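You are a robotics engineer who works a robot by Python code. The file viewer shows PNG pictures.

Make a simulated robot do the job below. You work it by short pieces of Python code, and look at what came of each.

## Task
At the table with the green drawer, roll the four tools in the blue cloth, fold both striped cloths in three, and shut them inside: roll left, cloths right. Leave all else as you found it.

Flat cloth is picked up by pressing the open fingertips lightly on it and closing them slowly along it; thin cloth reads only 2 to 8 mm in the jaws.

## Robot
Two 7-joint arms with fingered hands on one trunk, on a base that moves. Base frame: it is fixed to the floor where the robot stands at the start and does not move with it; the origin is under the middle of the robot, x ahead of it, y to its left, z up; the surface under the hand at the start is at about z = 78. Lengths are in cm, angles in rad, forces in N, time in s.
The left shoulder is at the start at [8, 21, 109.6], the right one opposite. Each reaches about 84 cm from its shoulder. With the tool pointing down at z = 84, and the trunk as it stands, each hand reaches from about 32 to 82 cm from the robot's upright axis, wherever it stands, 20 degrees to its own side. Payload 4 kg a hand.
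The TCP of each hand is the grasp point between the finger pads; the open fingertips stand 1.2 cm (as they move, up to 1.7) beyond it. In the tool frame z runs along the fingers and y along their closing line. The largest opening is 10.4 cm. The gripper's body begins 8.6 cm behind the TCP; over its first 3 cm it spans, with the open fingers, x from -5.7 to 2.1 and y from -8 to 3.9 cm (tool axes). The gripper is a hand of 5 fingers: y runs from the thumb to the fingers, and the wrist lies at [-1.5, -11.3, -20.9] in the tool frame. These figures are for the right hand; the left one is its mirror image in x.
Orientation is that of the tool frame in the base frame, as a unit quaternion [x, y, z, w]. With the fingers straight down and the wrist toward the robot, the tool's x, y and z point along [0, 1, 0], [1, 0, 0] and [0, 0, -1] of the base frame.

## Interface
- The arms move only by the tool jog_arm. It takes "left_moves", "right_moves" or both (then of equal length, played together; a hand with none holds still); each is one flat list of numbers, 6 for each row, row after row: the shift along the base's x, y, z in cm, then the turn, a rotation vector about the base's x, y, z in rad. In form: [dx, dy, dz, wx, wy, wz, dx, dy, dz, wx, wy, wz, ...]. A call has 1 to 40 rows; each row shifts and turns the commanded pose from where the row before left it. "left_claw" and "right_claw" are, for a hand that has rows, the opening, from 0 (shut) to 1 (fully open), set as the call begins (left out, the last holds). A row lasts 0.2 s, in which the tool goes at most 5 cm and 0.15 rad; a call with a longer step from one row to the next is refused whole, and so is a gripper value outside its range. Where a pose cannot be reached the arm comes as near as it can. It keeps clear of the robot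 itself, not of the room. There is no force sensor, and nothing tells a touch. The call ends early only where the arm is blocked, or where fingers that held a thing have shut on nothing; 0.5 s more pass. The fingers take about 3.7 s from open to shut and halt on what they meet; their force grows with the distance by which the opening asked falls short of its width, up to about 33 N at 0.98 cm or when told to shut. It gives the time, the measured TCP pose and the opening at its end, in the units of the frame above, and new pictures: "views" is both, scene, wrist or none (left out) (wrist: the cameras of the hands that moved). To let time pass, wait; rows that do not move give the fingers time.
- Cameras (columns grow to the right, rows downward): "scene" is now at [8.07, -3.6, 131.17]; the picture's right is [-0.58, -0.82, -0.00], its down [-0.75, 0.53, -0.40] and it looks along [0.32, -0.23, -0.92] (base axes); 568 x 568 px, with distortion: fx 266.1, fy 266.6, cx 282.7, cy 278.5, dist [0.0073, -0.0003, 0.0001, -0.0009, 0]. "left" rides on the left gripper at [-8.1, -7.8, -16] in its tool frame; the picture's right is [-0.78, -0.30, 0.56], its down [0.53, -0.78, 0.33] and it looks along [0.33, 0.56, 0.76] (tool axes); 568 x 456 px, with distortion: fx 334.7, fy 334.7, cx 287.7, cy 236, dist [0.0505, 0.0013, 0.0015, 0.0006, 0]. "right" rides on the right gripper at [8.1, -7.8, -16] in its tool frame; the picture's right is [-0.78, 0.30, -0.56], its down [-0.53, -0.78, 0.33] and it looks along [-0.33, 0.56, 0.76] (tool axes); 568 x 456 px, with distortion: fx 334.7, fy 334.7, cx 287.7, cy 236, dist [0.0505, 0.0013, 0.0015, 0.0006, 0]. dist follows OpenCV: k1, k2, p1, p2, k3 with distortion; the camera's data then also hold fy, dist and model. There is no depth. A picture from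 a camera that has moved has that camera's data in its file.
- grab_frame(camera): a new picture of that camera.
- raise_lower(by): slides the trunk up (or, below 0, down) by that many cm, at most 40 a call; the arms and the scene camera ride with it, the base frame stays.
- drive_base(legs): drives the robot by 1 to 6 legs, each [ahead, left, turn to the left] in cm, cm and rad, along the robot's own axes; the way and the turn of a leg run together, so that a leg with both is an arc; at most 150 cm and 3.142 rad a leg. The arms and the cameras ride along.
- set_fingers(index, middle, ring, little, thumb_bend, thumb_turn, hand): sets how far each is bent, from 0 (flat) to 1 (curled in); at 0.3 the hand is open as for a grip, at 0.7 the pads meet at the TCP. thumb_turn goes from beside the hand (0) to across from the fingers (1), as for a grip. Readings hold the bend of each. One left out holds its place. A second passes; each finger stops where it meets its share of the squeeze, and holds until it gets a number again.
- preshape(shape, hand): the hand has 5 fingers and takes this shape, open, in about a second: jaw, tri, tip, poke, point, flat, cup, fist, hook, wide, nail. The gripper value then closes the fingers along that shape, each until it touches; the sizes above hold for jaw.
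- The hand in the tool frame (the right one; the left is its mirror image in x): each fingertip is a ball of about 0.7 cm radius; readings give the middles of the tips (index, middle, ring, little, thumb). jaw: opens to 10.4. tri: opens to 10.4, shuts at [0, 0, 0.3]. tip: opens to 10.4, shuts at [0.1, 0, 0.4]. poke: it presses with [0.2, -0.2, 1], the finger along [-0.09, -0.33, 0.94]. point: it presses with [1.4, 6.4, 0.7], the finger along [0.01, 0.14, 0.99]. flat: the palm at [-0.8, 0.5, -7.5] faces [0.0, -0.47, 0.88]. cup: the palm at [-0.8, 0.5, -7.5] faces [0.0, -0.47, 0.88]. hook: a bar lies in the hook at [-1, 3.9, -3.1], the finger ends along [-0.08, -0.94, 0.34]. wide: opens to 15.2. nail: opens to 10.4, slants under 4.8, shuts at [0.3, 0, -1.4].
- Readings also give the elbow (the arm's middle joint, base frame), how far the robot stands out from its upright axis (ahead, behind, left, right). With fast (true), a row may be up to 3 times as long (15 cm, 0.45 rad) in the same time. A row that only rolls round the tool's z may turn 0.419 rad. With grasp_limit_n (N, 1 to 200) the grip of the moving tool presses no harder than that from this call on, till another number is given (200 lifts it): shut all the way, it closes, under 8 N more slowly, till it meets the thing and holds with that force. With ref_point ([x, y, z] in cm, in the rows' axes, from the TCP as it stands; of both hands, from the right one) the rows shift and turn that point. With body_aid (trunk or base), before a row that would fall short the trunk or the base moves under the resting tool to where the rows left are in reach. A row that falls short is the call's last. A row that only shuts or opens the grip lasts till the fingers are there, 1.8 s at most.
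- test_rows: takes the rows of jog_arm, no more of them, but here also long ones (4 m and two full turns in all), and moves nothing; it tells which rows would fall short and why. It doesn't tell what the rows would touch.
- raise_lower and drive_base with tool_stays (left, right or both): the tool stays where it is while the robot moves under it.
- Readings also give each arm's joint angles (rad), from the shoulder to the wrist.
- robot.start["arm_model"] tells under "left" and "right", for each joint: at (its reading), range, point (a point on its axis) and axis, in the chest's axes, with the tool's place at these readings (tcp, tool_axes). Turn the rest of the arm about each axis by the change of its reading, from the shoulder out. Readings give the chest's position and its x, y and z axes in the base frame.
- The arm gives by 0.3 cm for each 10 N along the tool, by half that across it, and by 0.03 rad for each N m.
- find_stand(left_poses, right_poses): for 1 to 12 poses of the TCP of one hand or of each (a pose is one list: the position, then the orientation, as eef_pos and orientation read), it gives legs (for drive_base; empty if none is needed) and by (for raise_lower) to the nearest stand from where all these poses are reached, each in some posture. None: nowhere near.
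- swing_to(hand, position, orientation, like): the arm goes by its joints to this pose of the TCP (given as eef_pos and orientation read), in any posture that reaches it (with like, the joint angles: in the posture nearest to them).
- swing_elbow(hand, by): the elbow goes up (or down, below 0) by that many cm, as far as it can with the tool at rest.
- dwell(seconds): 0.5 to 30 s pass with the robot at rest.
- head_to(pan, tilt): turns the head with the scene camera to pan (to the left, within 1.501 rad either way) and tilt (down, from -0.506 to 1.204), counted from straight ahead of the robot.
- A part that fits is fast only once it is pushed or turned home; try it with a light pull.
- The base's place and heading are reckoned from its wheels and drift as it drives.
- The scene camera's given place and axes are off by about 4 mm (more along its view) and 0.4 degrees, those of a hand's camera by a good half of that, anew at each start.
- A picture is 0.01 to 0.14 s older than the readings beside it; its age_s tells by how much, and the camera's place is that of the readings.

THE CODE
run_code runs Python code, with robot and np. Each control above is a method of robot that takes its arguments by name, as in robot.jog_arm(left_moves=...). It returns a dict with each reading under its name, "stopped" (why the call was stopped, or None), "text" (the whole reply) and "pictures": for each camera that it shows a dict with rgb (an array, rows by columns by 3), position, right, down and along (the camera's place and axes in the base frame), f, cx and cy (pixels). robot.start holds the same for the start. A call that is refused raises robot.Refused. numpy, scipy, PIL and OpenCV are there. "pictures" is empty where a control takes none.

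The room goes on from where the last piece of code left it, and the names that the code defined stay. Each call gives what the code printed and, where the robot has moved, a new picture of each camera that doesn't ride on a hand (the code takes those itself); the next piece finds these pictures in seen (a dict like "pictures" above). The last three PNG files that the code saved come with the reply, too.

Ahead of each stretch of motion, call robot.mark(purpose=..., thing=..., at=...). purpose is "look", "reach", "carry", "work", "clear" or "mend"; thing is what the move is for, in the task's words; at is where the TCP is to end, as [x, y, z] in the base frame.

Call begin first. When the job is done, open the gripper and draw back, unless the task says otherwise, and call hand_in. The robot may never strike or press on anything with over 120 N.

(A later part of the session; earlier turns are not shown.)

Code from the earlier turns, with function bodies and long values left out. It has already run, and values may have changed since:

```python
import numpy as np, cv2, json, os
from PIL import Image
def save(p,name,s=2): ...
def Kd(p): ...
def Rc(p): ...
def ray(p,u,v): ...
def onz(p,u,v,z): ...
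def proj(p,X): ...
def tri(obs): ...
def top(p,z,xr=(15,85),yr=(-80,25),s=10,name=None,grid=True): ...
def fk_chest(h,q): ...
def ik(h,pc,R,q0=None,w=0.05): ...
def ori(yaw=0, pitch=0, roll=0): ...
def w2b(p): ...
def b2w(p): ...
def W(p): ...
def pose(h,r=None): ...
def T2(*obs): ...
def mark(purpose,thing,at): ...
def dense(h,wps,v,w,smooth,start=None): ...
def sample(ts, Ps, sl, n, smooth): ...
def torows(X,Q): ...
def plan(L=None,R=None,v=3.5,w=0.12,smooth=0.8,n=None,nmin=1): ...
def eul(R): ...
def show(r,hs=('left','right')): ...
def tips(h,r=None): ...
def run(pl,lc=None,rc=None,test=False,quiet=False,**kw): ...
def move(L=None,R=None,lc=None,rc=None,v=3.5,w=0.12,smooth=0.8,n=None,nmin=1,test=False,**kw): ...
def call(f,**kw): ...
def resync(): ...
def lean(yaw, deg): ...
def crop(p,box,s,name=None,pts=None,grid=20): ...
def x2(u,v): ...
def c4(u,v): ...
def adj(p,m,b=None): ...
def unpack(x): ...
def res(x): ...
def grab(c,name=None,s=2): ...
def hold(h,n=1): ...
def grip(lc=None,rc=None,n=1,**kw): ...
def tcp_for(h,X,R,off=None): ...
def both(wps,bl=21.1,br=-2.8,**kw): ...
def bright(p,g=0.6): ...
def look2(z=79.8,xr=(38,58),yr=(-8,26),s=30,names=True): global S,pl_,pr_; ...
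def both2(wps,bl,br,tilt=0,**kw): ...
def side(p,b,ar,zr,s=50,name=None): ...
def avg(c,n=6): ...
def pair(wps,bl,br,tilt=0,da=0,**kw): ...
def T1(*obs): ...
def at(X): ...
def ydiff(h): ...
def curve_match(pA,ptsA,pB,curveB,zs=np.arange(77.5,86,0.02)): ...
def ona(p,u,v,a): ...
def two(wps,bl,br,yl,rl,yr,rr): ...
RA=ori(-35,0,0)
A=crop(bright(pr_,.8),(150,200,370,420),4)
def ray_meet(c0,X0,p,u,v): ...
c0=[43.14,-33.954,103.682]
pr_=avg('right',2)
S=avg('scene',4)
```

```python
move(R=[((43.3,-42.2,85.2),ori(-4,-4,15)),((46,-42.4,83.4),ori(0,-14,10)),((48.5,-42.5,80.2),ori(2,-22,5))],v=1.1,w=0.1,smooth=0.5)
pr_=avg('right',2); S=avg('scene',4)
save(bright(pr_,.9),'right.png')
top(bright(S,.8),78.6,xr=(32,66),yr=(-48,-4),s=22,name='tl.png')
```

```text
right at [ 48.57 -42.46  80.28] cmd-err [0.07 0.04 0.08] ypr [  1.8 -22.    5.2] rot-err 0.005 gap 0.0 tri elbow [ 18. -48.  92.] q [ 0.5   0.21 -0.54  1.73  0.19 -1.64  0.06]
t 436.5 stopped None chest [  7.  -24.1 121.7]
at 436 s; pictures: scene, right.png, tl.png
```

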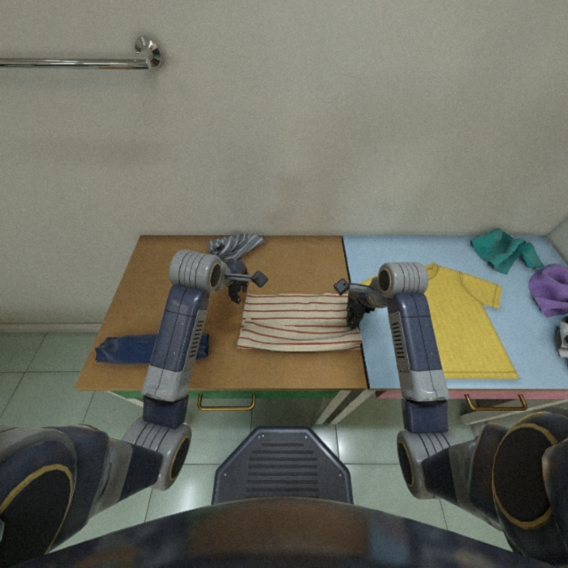

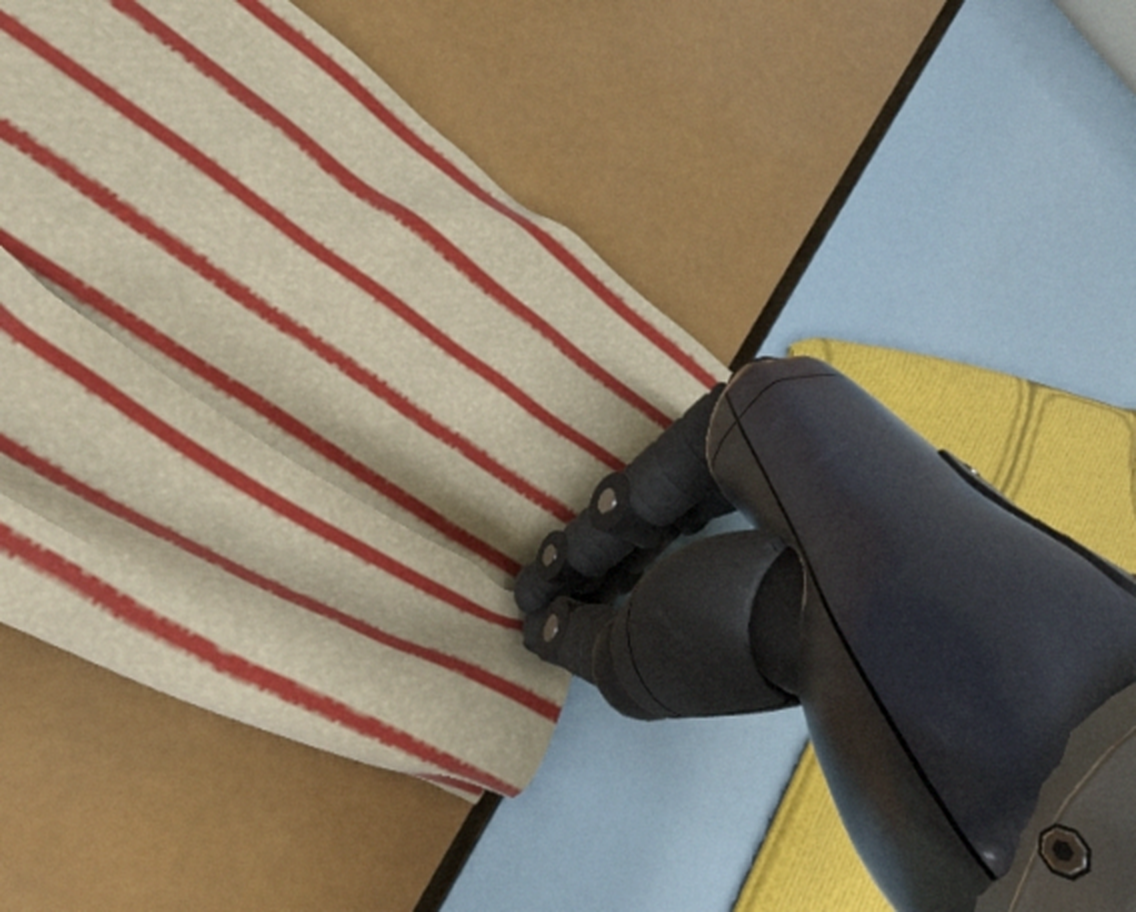

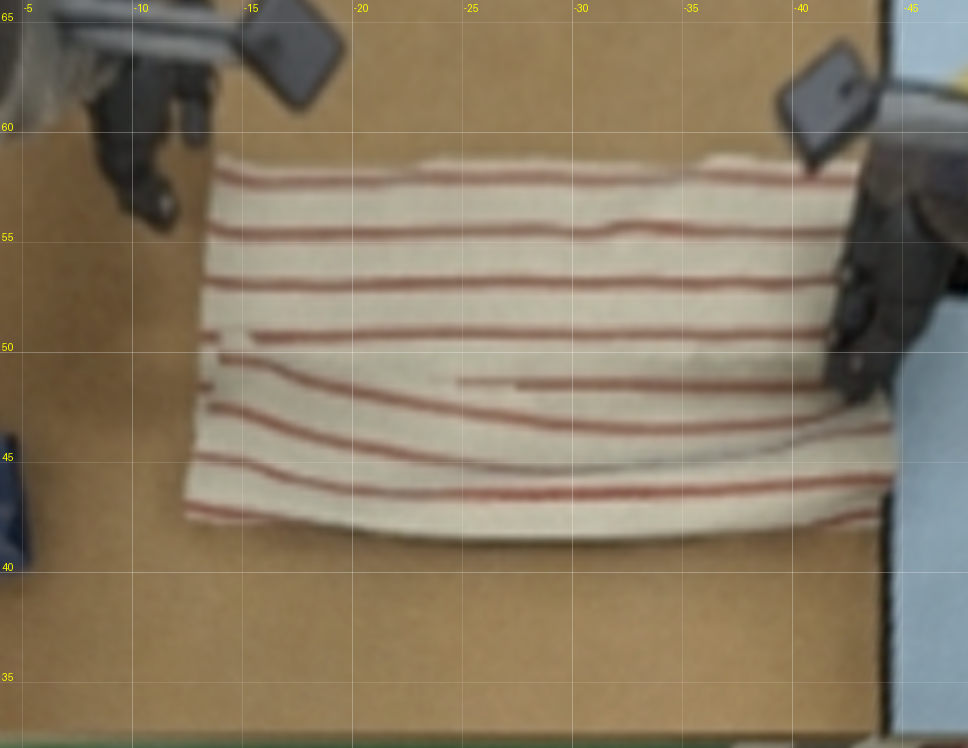

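```python
move(R=[((50.4,-42.5,79.9),ori(2,-24,4))],v=0.7,smooth=0.4)
mark('reach','red striped cloth',(56.5,-42,84))
grip(rc=2.2,n=4)
move(L=[((56,-15.3,84),ori(-5,0,-1))],R=[((51.5,-42.3,83),ori(2,-16,3)),((56,-42,84),ori(0,0,1))],v=1.8,smooth=0.5)
pl_=avg('left',3); pr_=avg('right',3); S=avg('scene',4)
A=np.array(top(bright(pl_,.9),78.4,xr=(38,62),yr=(-46,-10),s=28)); Bm=np.array(top(bright(pr_,.8),78.4,xr=(38,62),yr=(-46,-10),s=28)); k=A.shape[1]//2
A[:,k:]=Bm[:,k:]; Image.fromarray(A).save('c1.png')
top(bright(S,.8),78.6,xr=(32,66),yr=(-48,-4),s=22,name='tl.png')
```

```text
right at [ 50.47 -42.4   79.93] cmd-err [0.07 0.1  0.03] ypr [  1.8 -23.9   4. ] rot-err 0.005 gap 0.0 tri elbow [ 21. -49.  92.] q [ 0.46  0.3  -0.55  1.63  0.21 -1.65  0.11]
t 437.6 stopped None chest [  7.  -24.1 121.7]
right at [ 50.48 -42.42  79.96] cmd-err [0.08 0.08 0.06] ypr [  1.8 -23.8   3.9] rot-err 0.006 gap 2.18 tri elbow [ 21. -49.  92.] q [ 0.46  0.3  -0.55  1.63  0.21 -1.64  0.1 ]
t 439.2 stopped None chest [  7.  -24.1 121.7]
left at [ 55.94 -15.21  84.14] cmd-err [-0.06  0.09  0.14] ypr [-5.1 -0.  -0.9] rot-err 0.002 gap 2.16 tri elbow [19. -3. 92.] q [-0.13  0.21 -0.19  1.75 -0.1  -1.33  0.25]
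right at [ 56.07 -41.97  84.09] cmd-err [0.07 0.03 0.09] ypr [0.1 0.2 1.1] rot-err 0.005 gap 2.24 tri elbow [ 18. -48.  92.] q [ 0.46  0.19 -0.56  1.8   0.04 -1.31  0.14]
t 440.9 stopped None chest [  6.9 -24.1 121.7]
at 441 s; pictures: scene, c1.png, tl.png
```

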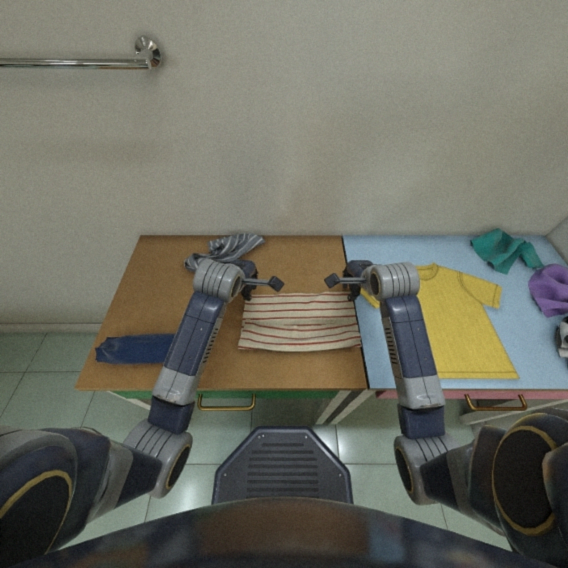

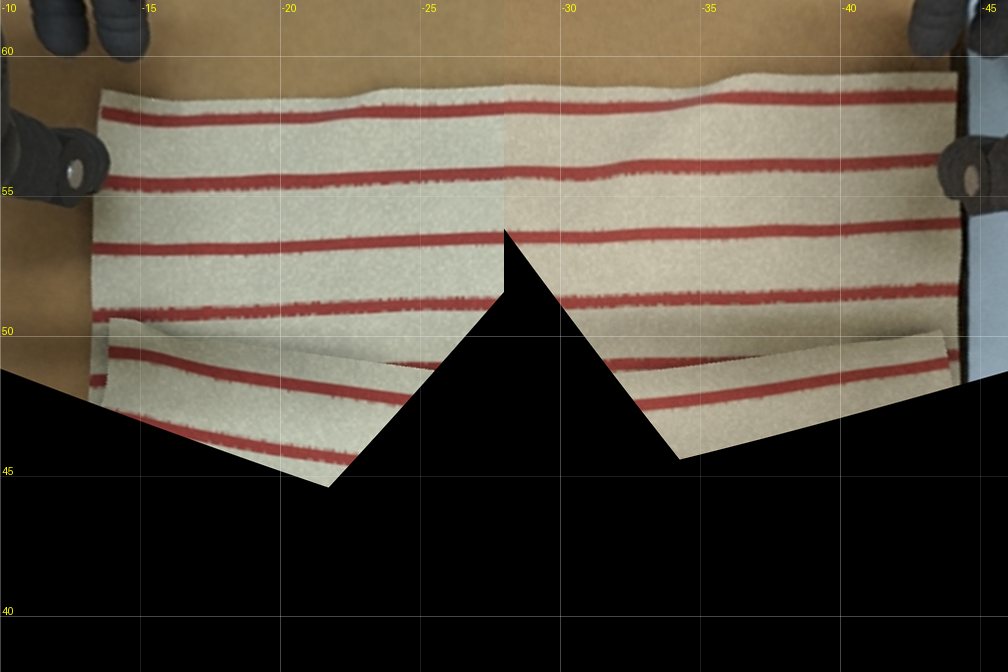

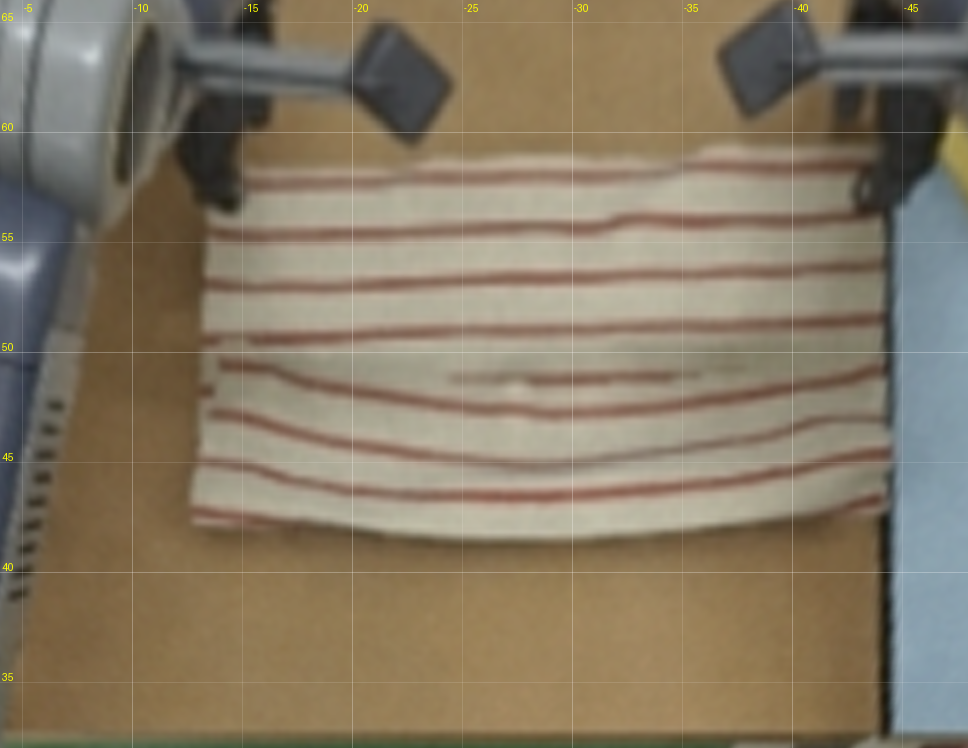

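```python
def pinch_view(name,box=(200,200,400,400),s=4):
    global pl_,pr_
    pl_=grab('left'); pr_=grab('right')
    A=crop(bright(pl_,.9),box,s); B_=crop(bright(pr_,.8),(568-box[2],box[1],568-box[0],box[3]),s)
    Image.fromarray(np.hstack([np.array(A),np.array(B_)])).save(name)
mark('reach','red striped cloth',(56.3,-15.3,78.9))
move(L=[((56.3,-15.3,81.5),ori(-3,0,0)),((56.3,-15.3,78.85),ori(-3,0,0),1.0)],R=[((57.15,-42.3,81.5),ori(3,0,0)),((57.15,-42.3,78.85),ori(3,0,0),1.0)],lc=1.8,rc=1.8,v=1.5,smooth=0.5)
pinch_view('c1.png')
mark('work','red striped cloth',(56.3,-15.3,78.9))
grip(lc=0,rc=0,n=7,grasp_limit_n=6)
print(ydiff('left'),ydiff('right'))
pinch_view('c2.png')
```

```text
left at [ 56.31 -15.26  79.29] cmd-err [0.01 0.04 0.44] ypr [-2.8  0.5 -0.1] rot-err 0.010 gap 1.87 tri elbow [18. -3. 92.] q [-0.14  0.16 -0.2   1.63 -0.17 -1.16  0.33]
right at [ 57.24 -42.24  79.26] cmd-err [0.09 0.06 0.41] ypr [ 2.8  0.1 -0.1] rot-err 0.004 gap 1.72 tri elbow [ 17. -48.  92.] q [ 0.46  0.17 -0.56  1.64  0.05 -1.14  0.06]
t 442.5 stopped None chest [  6.8 -24.  121.7]
left at [ 56.36 -15.24  79.36] cmd-err [0.06 0.06 0.51] ypr [-2.6  0.5 -0.1] rot-err 0.011 gap 0.0 tri elbow [18. -3. 92.] q [-0.14  0.17 -0.2   1.63 -0.17 -1.16  0.33]
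right at [ 57.29 -42.23  79.31] cmd-err [0.14 0.07 0.46] ypr [ 2.8  0.2 -0.1] rot-err 0.005 gap 0.0 tri elbow [ 17. -47.  92.] q [ 0.46  0.17 -0.56  1.64  0.05 -1.14  0.06]
t 445.2 stopped None chest [  6.8 -24.  121.7]
1.17 1.33
at 445 s; pictures: scene, c1.png, c2.png
```

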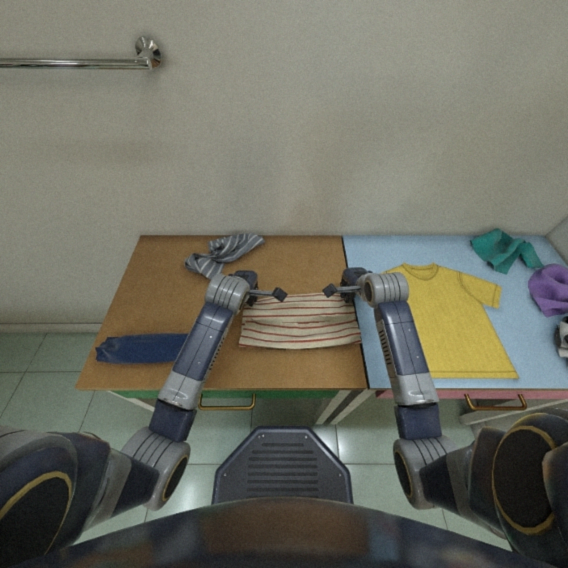

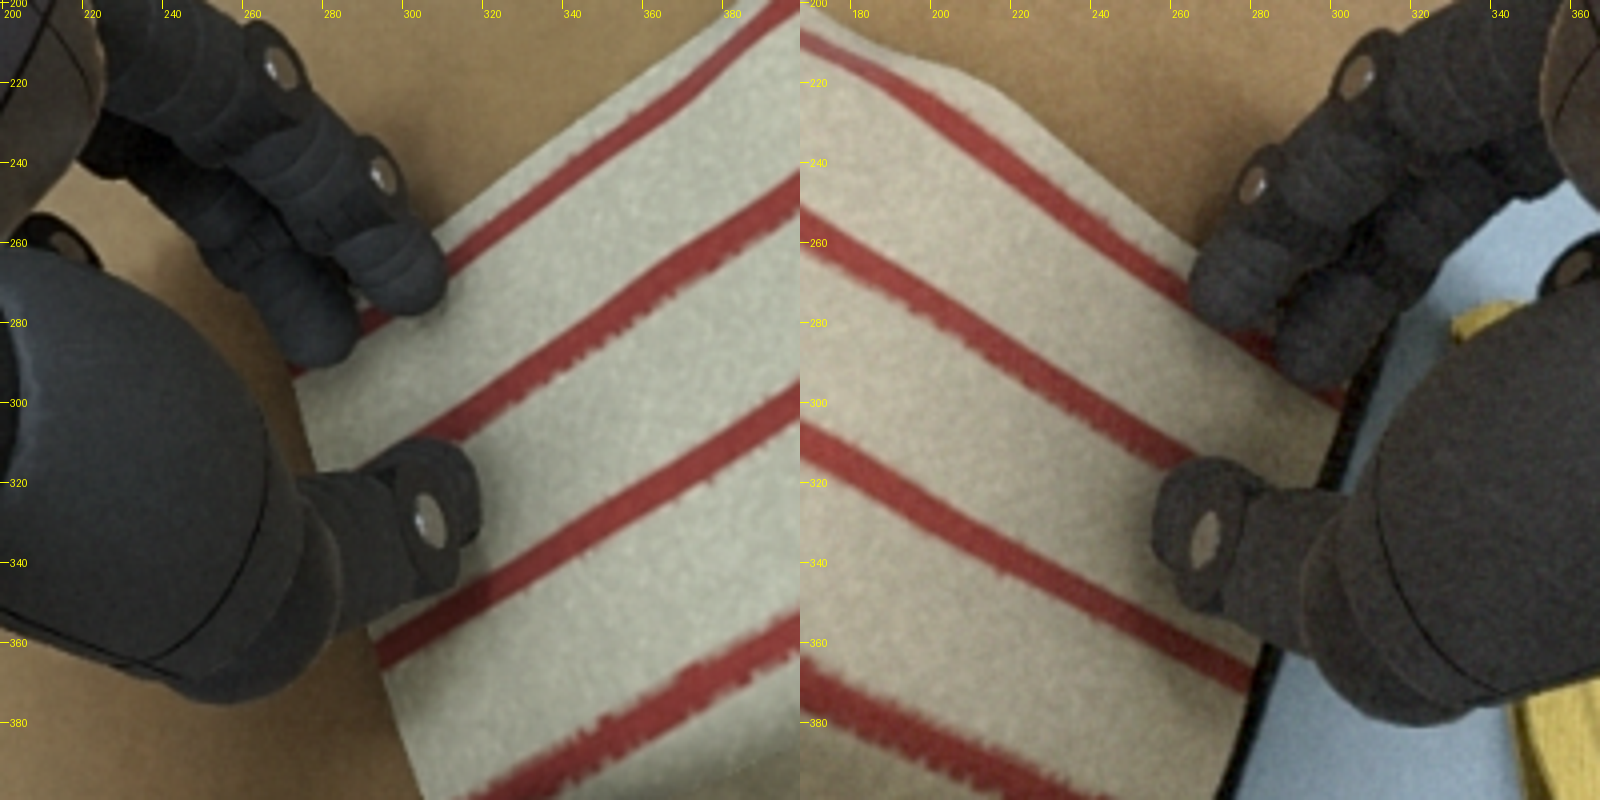

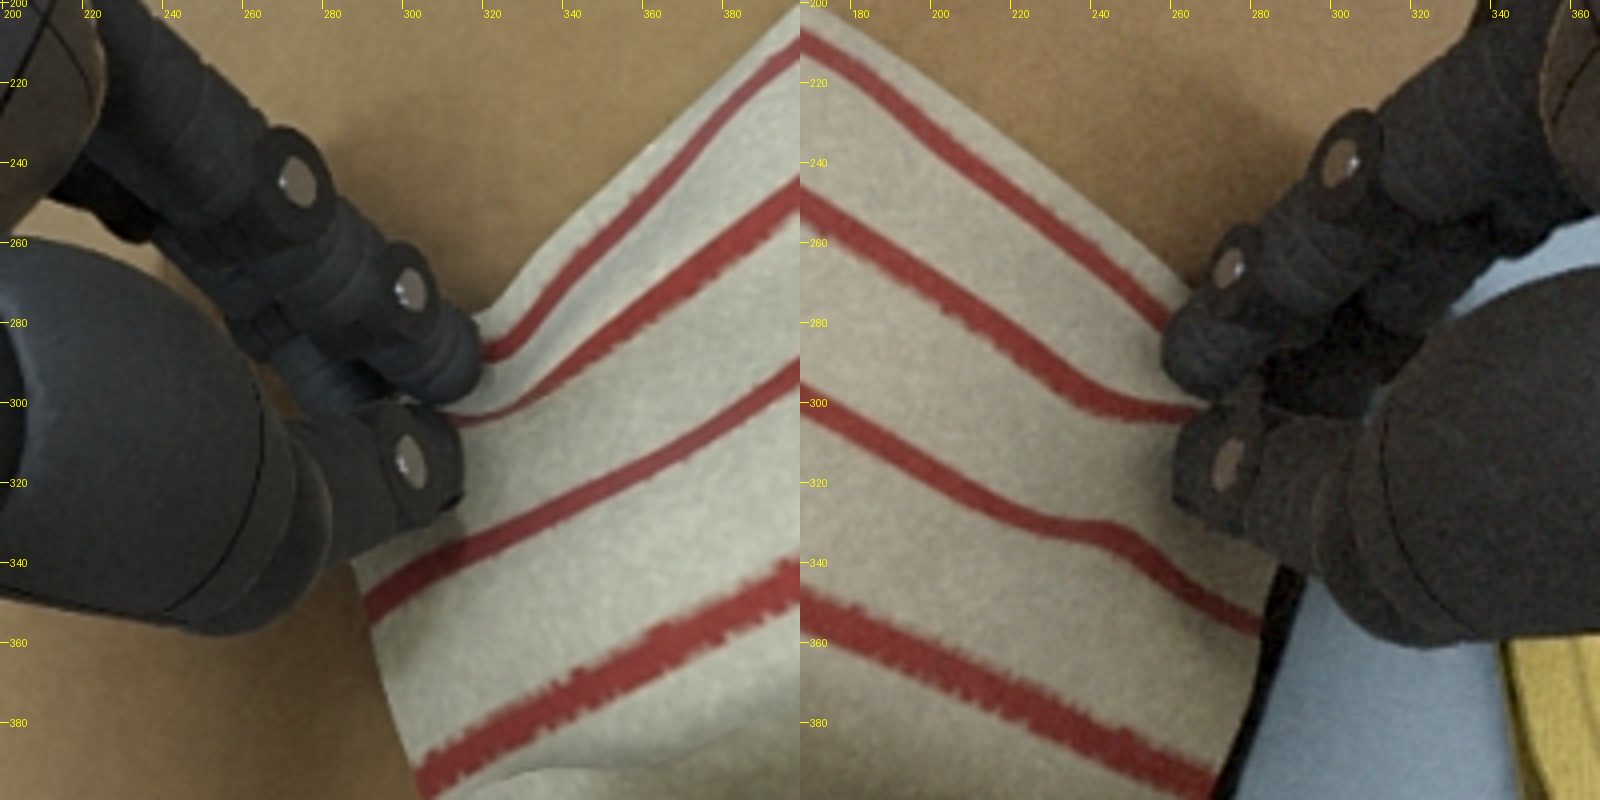

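```python
def two2(wps,bl,br,da=0,yl=-3,yr=3,rl=0,rr=0,dbl=0):
    n=len(wps)
    return [((a,bl+dbl*(i+1)/n,z),ori(yl,p,rl)) for i,(a,z,p) in enumerate(wps)],[((a+da,br,z),ori(yr,p,rr)) for a,z,p in wps]
Lw,Rw=two2([(55.8,81.6,4),(52.5,84.3,14),(48.3,83.9,26),(45.4,81.6,33)],-15.2,-42.1,da=0.7,dbl=0.4)
move(L=Lw,R=Rw,v=1.2,w=0.1,test=True)
mark('work','red striped cloth',(45.4,-14.8,81.6))
move(L=Lw,R=Rw,v=1.2,w=0.1,smooth=0.5)
print(ydiff('left'),ydiff('right'))
pl_=avg('left',2); pr_=avg('right',2); S=avg('scene',4)
save(bright(pl_,.9),'left.png'); save(bright(pr_,.9),'right.png')
top(bright(S,.8),79,xr=(32,66),yr=(-48,-4),s=22,name='tl.png')
```

```text
15 rows: every row is in reach
left fingertips at the last pose, as now bent (base frame): [[37.5, -30.1, 81.5], [38.4, -28.6, 81.4], [35.0, -25.3, 86.9], [35.1, -24.1, 87.3], [37.0, -28.8, 80.8]]
right fingertips at the last pose, as now bent (base frame): [[30.1, -54.6, 81.5], [29.2, -56.2, 81.5], [24.7, -56.5, 87.0], [24.0, -57.6, 87.3], [28.7, -55.1, 80.8]]
left at [ 45.33 -14.72  81.75] cmd-err [-0.07  0.08  0.15] ypr [-2.9 32.8 -0.2] rot-err 0.005 gap 0.0 tri elbow [-4. -4. 98.] q [ 0.11 -0.62 -0.4   1.91 -1.29 -0.25  1.12]
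right at [ 46.17 -42.05  81.63] cmd-err [0.07 0.05 0.03] ypr [ 3. 33. -0.] rot-err 0.001 gap 0.0 tri elbow [ -4. -44.  98.] q [ 0.08 -0.62 -0.05  1.94  0.63 -0.13 -0.68]
t 448.6 stopped None chest [  6.8 -24.1 121.7]
1.09 0.97
at 449 s; pictures: scene, left.png, right.png, tl.png
```

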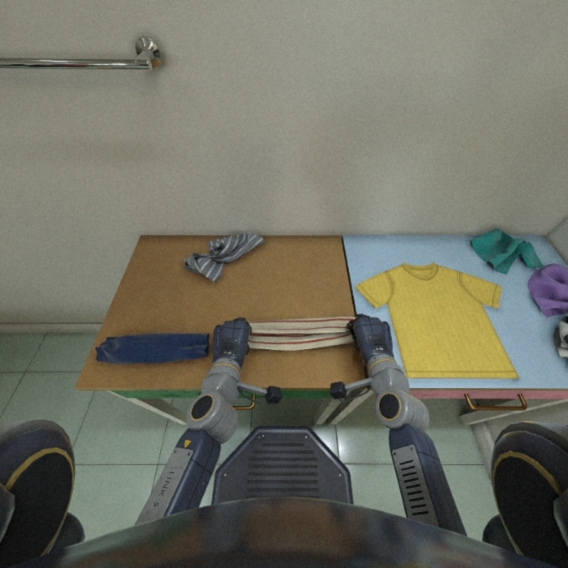

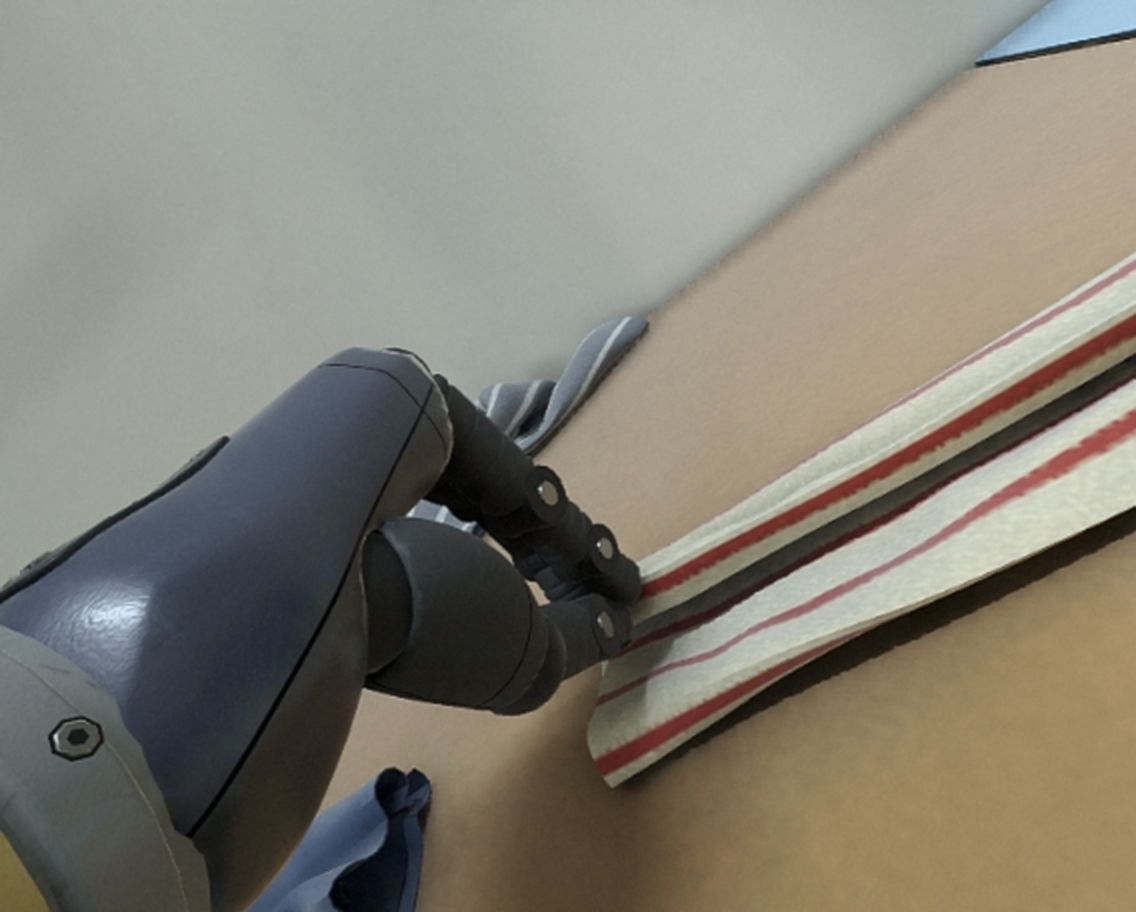

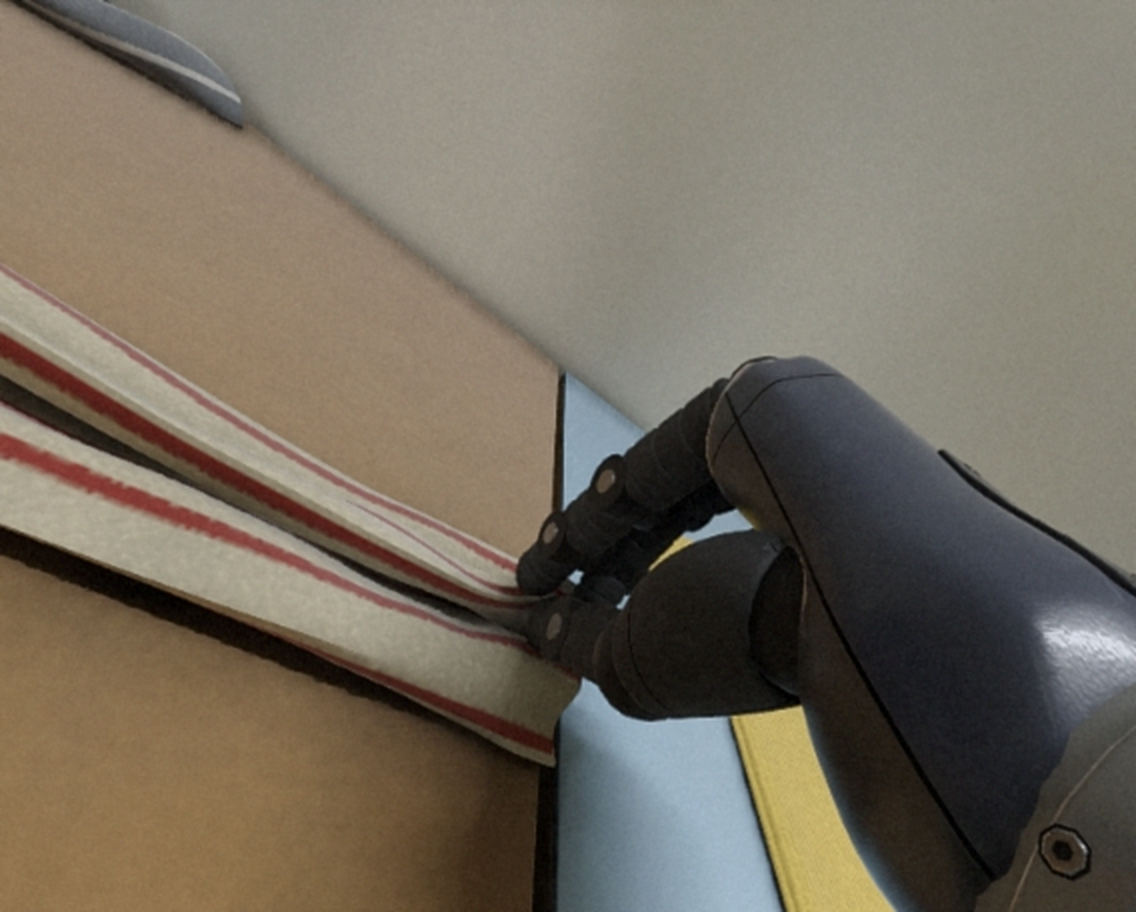

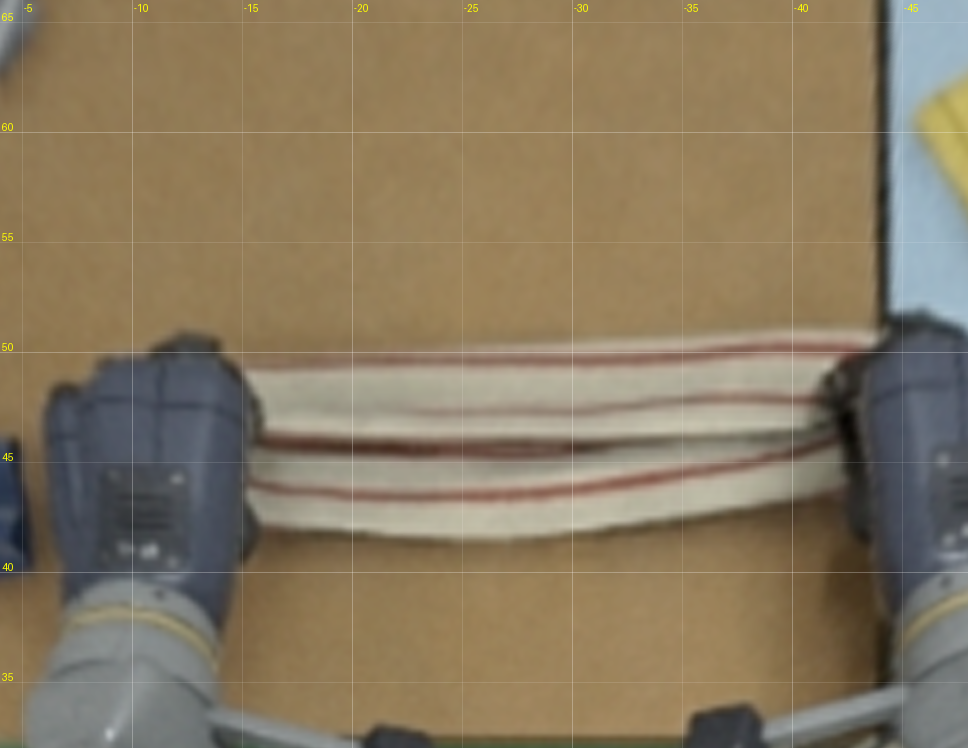

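```python
mark('clear','red striped cloth',(42,-14.8,86))
Lw,Rw=two2([(45.2,81.0,26)],-14.8,-42.1,da=0.7)
move(L=Lw,R=Rw,lc=2.2,rc=2.2,n=3,smooth=0.3)
Lw,Rw=two2([(43.5,81.0,14),(41.3,81.2,6),(41,84,0),(46,91,-8)],-14.8,-42.1,da=0.7)
for w_ in (Lw,Rw): w_[0]=w_[0]+(0.8,); w_[1]=w_[1]+(0.8,)
move(L=Lw,R=Rw,v=2.5,w=0.12,smooth=0.5)
pl_=avg('left',2); pr_=avg('right',2); S=avg('scene',4)
A=np.array(top(bright(pl_,.9),79,xr=(36,56),yr=(-46,-10),s=28)); Bm=np.array(top(bright(pr_,.8),79,xr=(36,56),yr=(-46,-10),s=28)); k=A.shape[1]//2
A[:,k:]=Bm[:,k:]; Image.fromarray(A).save('c1.png')
top(bright(S,.8),79,xr=(32,66),yr=(-48,-4),s=22,name='tl.png')
```

```text
left at [ 45.14 -14.71  81.11] cmd-err [-0.06  0.09  0.11] ypr [-2.8 26.2  0.1] rot-err 0.004 gap 2.18 tri elbow [-2. -1. 97.] q [-0.08 -0.53 -0.34  1.95 -0.9  -0.47  0.83]
right at [ 45.98 -42.04  81.08] cmd-err [0.08 0.06 0.08] ypr [ 3.  26.1 -0.1] rot-err 0.003 gap 2.13 tri elbow [ -3. -39.  98.] q [ 0.37 -0.6  -0.2   1.99  0.49 -0.38 -0.69]
t 449.7 stopped None chest [  6.8 -24.  121.6]
left at [ 45.91 -14.65  91.14] cmd-err [-0.09  0.15  0.14] ypr [-3.  -8.   0.2] rot-err 0.004 gap 2.18 tri elbow [19. -3. 92.] q [-0.13  0.2  -0.3   2.11 -0.13 -1.83  0.32]
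right at [ 46.72 -42.03  91.02] cmd-err [0.02 0.07 0.02] ypr [ 2.8 -8.1  0.1] rot-err 0.004 gap 2.16 tri elbow [ 18. -48.  92.] q [ 0.45  0.18 -0.54  2.15  0.07 -1.8   0.09]
t 452.4 stopped None chest [  6.9 -24.1 121.6]
at 452 s; pictures: scene, c1.png, tl.png
```

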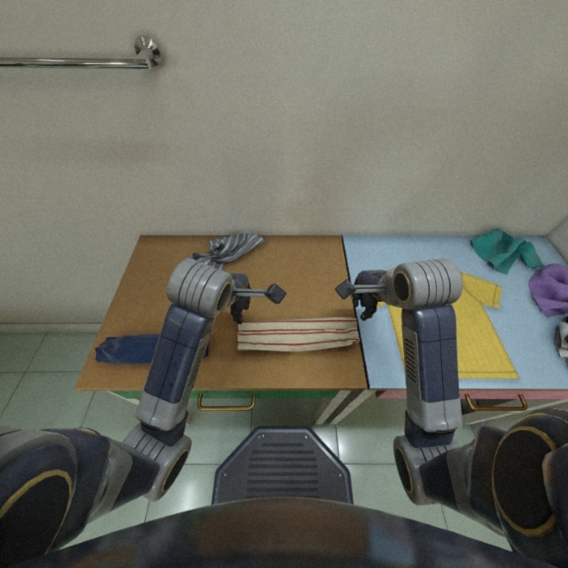

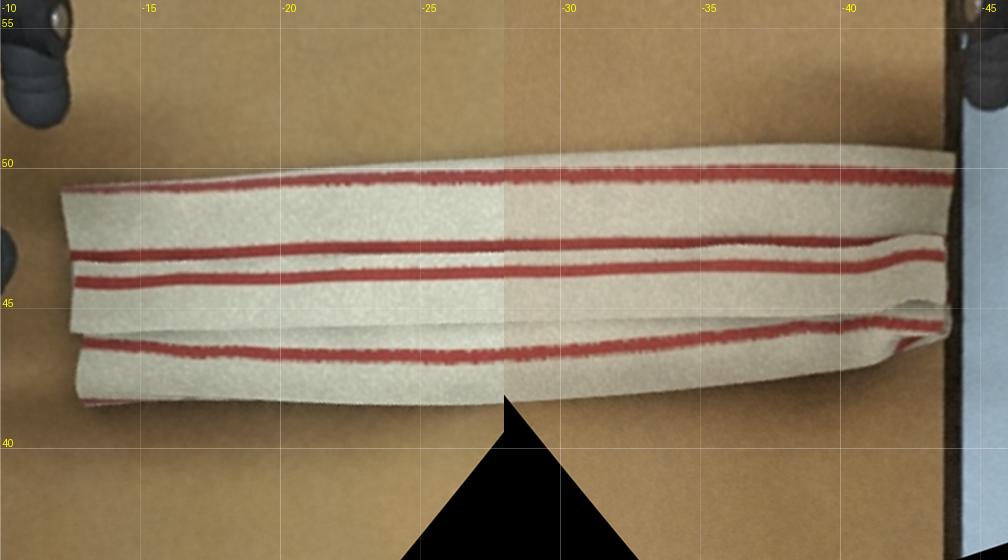

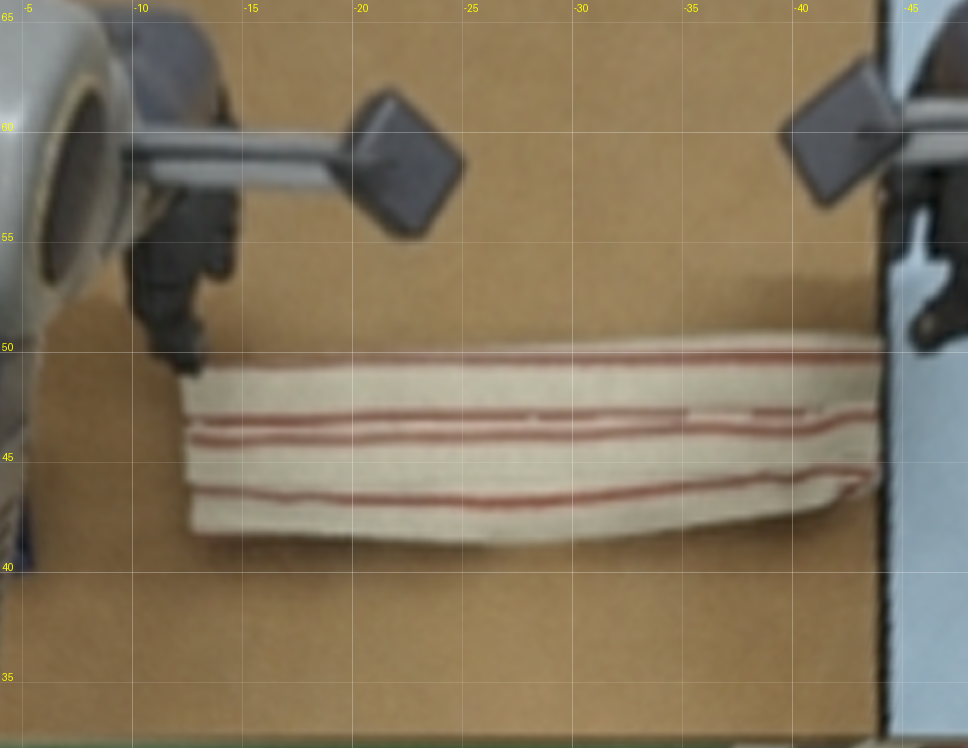

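```python
RL_=ori(0,3,-9); RR_=ori(0,3,9)
mark('mend','red striped cloth',(47.5,-19,79.5))
move(L=[((47.55,-18.8,83),RL_),((47.55,-18.8,79.55),RL_,1.0)],R=[((47.85,-37.8,83),RR_),((47.85,-37.8,79.5),RR_,1.0)],lc=1.25,rc=1.25,v=2.5,smooth=0.5)
print(tips('left')[[0,1,4]]); print(tips('right')[[0,1,4]])
pinch_view('c1.png',box=(200,200,450,450),s=3)
```

```text
left at [ 47.46 -18.68  79.65] cmd-err [-0.09  0.12  0.1 ] ypr [ 0.2  2.8 -8.7] rot-err 0.006 gap 1.27 tri elbow [ 9. -2. 92.] q [-0.15 -0.15 -0.31  1.89 -0.25 -1.07  0.55]
right at [ 47.91 -37.76  79.54] cmd-err [0.06 0.04 0.04] ypr [-0.1  3.   9.1] rot-err 0.003 gap 1.44 tri elbow [  6. -42.  93.] q [ 0.46 -0.25 -0.48  1.94  0.04 -1.02  0.01]
t 454.7 stopped None chest [  6.8 -24.  121.6]
[[ 48.81 -19.47  79.42]
 [ 48.84 -17.85  79.18]
 [ 46.12 -18.78  79.28]]
[[ 49.12 -36.98  79.42]
 [ 49.15 -38.49  79.2 ]
 [ 46.74 -37.66  79.3 ]]
at 455 s; pictures: scene, c1.png
```

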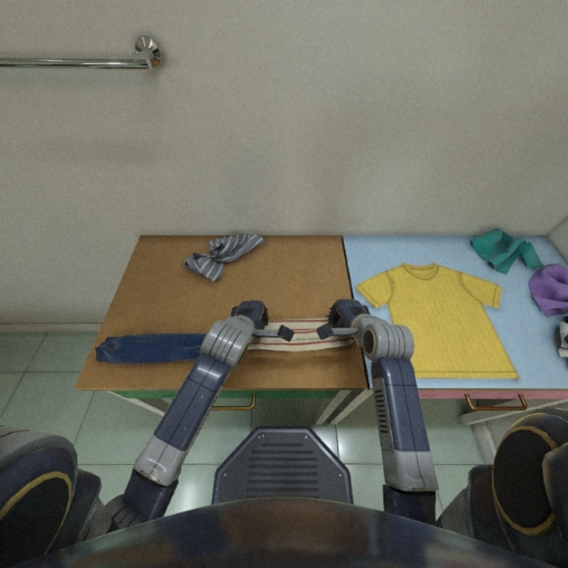

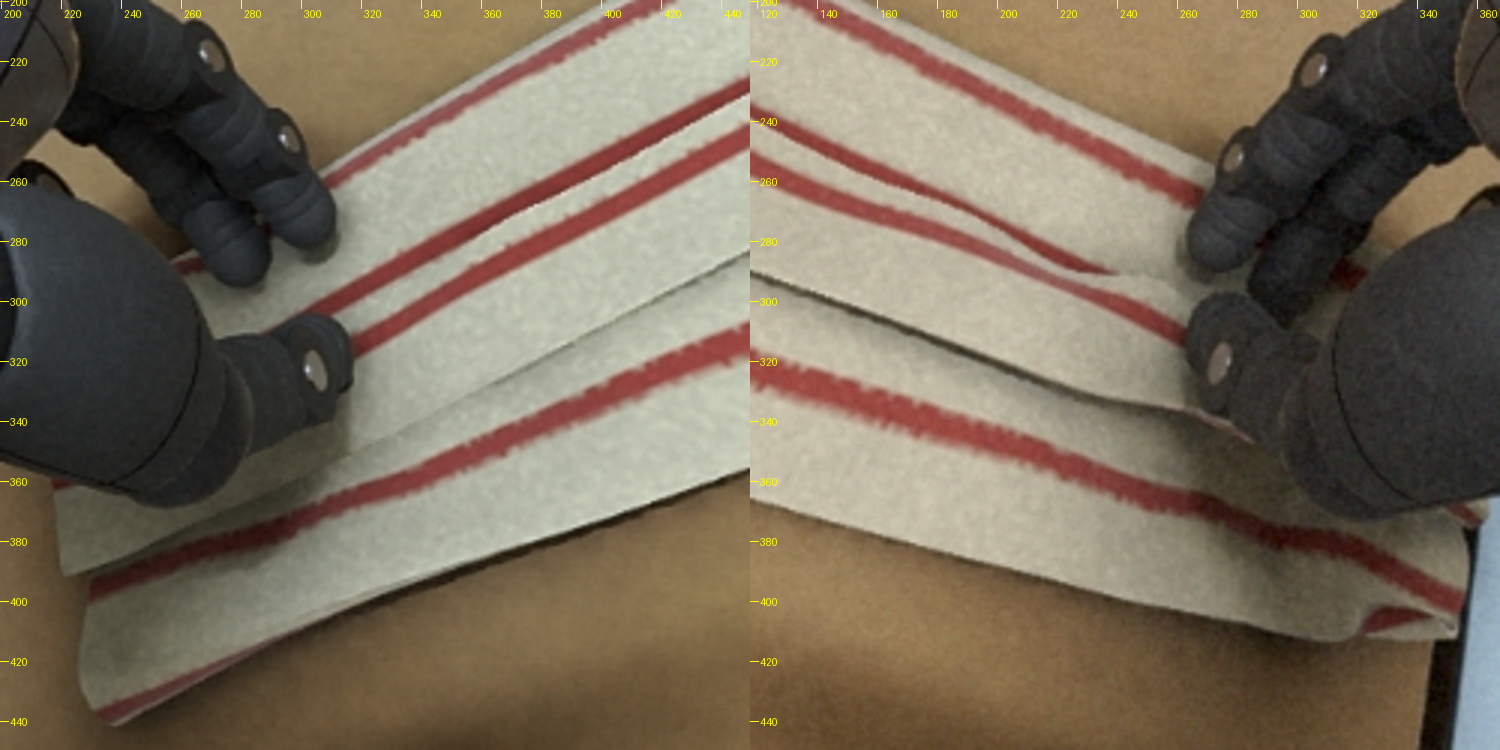

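```python
move(L=[((47.55,-18.8,79.2),RL_)],R=[((47.85,-37.8,79.25),RR_)],n=2,smooth=0.2)
move(L=[((46.45,-18.8,79.2),RL_)],R=[((46.8,-37.8,79.25),RR_)],lc=3.5,rc=3.5,n=4,smooth=0.2)
print(tips('left')[[0,1,4]]); print(tips('right')[[0,1,4]])
pinch_view('c1.png',box=(200,200,450,450),s=3)
```

```text
left at [ 47.47 -18.69  79.52] cmd-err [-0.08  0.11  0.32] ypr [ 0.2  3.  -8.9] rot-err 0.004 gap 1.39 tri elbow [ 9. -1. 92.] q [-0.15 -0.15 -0.31  1.88 -0.25 -1.06  0.55]
right at [ 47.92 -37.78  79.5 ] cmd-err [0.07 0.02 0.25] ypr [-0.1  3.2  9.1] rot-err 0.005 gap 1.21 tri elbow [  6. -42.  93.] q [ 0.46 -0.25 -0.48  1.94  0.04 -1.01  0.01]
t 455.9 stopped None chest [  6.8 -24.  121.6]
left at [ 46.49 -18.68  79.6 ] cmd-err [0.04 0.12 0.4 ] ypr [ 0.2  3.1 -9. ] rot-err 0.003 gap 3.95 tri elbow [ 8. -1. 92.] q [-0.15 -0.18 -0.31  1.91 -0.26 -1.05  0.55]
right at [ 46.94 -37.73  79.53] cmd-err [0.14 0.07 0.28] ypr [-0.1  3.1  9.2] rot-err 0.004 gap 4.02 tri elbow [  5. -41.  94.] q [ 0.49 -0.3  -0.49  1.97  0.04 -1.01 -0.02]
t 457.3 stopped None chest [  6.8 -24.  121.6]
[[ 48.95 -19.58  79.49]
 [ 48.95 -17.86  79.16]
 [ 43.42 -18.78  79.13]]
[[ 49.28 -36.79  79.37]
 [ 49.37 -38.5   79.16]
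 [ 43.95 -37.67  79.02]]
at 457 s; pictures: scene, c1.png
```

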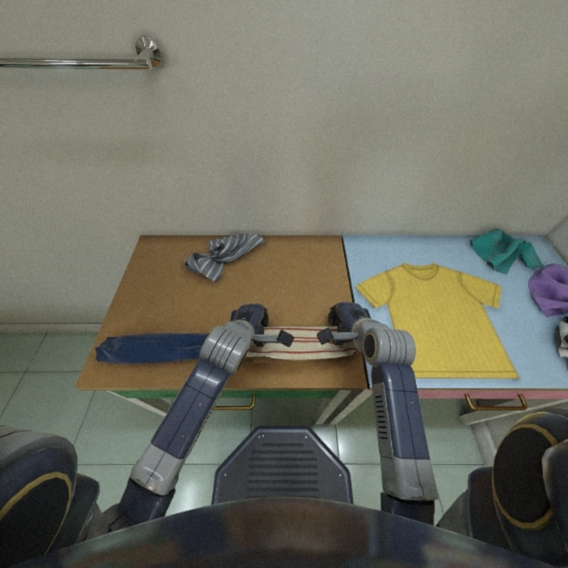

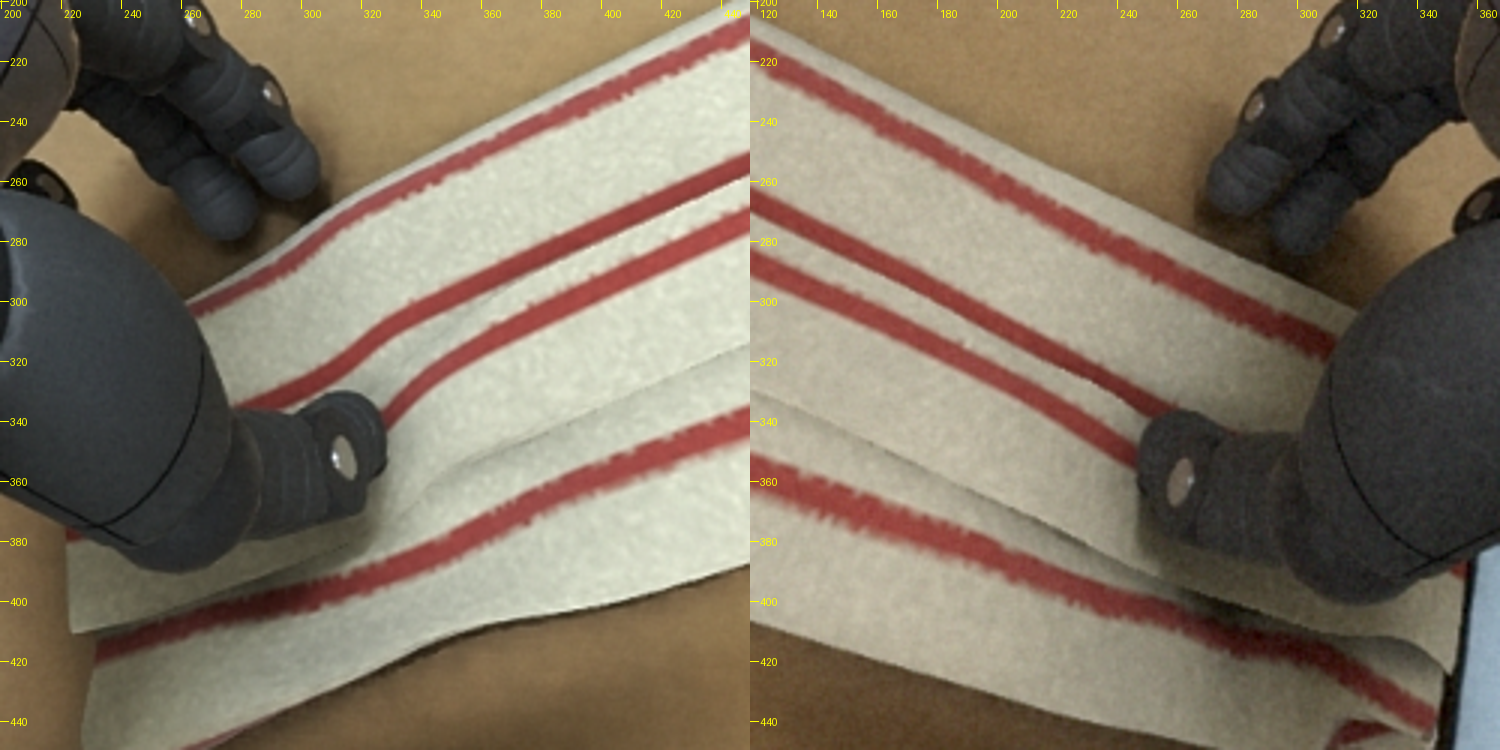

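```python
RL_=ori(0,-1,-8); RR_=ori(0,-1,8)
move(L=[((46.3,-18.8,80.9),RL_)],R=[((46.7,-37.8,80.9),RR_)],v=1,smooth=0.3)
move(L=[((44.85,-18.8,80.9),RL_)],R=[((45.25,-37.8,80.9),RR_)],lc=1.3,rc=1.3,n=5,smooth=0.3)
move(L=[((44.85,-18.8,79.05),RL_)],R=[((45.25,-37.8,79.1),RR_)],v=0.9,smooth=0.4)
print(tips('left')[[0,1,4]]); print(tips('right')[[0,1,4]])
pinch_view('c1.png',box=(200,200,450,450),s=3)
```

```text
left at [ 46.18 -18.77  81.03] cmd-err [-0.12  0.03  0.13] ypr [-0.1 -1.  -7.8] rot-err 0.003 gap 3.28 tri elbow [10. -2. 92.] q [-0.15 -0.11 -0.32  1.94 -0.22 -1.22  0.52]
right at [ 46.77 -37.74  80.96] cmd-err [0.07 0.06 0.06] ypr [-0.2 -0.8  8.3] rot-err 0.007 gap 3.69 tri elbow [  7. -42.  93.] q [ 0.49 -0.22 -0.53  2.    0.   -1.17  0.04]
t 458.3 stopped None chest [  6.9 -24.  121.6]
left at [ 44.77 -18.78  81.01] cmd-err [-0.08  0.02  0.11] ypr [-0.1 -1.  -7.8] rot-err 0.003 gap 1.14 tri elbow [ 8. -1. 92.] q [-0.16 -0.16 -0.33  1.98 -0.24 -1.21  0.53]
right at [ 45.41 -37.77  80.95] cmd-err [0.16 0.03 0.05] ypr [-0.2 -0.7  8.2] rot-err 0.008 gap 1.46 tri elbow [  5. -41.  93.] q [ 0.48 -0.28 -0.51  2.04  0.   -1.15  0.01]
t 459.8 stopped None chest [  6.8 -24.  121.6]
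left at [ 44.85 -18.7   79.47] cmd-err [-0.    0.1   0.42] ypr [-0.  -0.7 -7.9] rot-err 0.006 gap 1.17 tri elbow [ 8. -1. 92.] q [-0.16 -0.18 -0.32  1.93 -0.24 -1.14  0.54]
right at [ 45.36 -37.74  79.41] cmd-err [0.11 0.06 0.31] ypr [-0.1 -0.4  8.2] rot-err 0.010 gap 1.44 tri elbow [  5. -41.  94.] q [ 0.48 -0.3  -0.49  1.99  0.01 -1.09 -0.01]
t 460.9 stopped None chest [  6.7 -24.  121.7]
[[ 46.2  -19.68  79.19]
 [ 46.14 -17.8   78.96]
 [ 43.33 -18.79  79.14]]
[[ 46.7  -36.78  79.09]
 [ 46.69 -38.58  78.89]
 [ 43.86 -37.69  79.03]]
at 461 s; pictures: scene, c1.png
```

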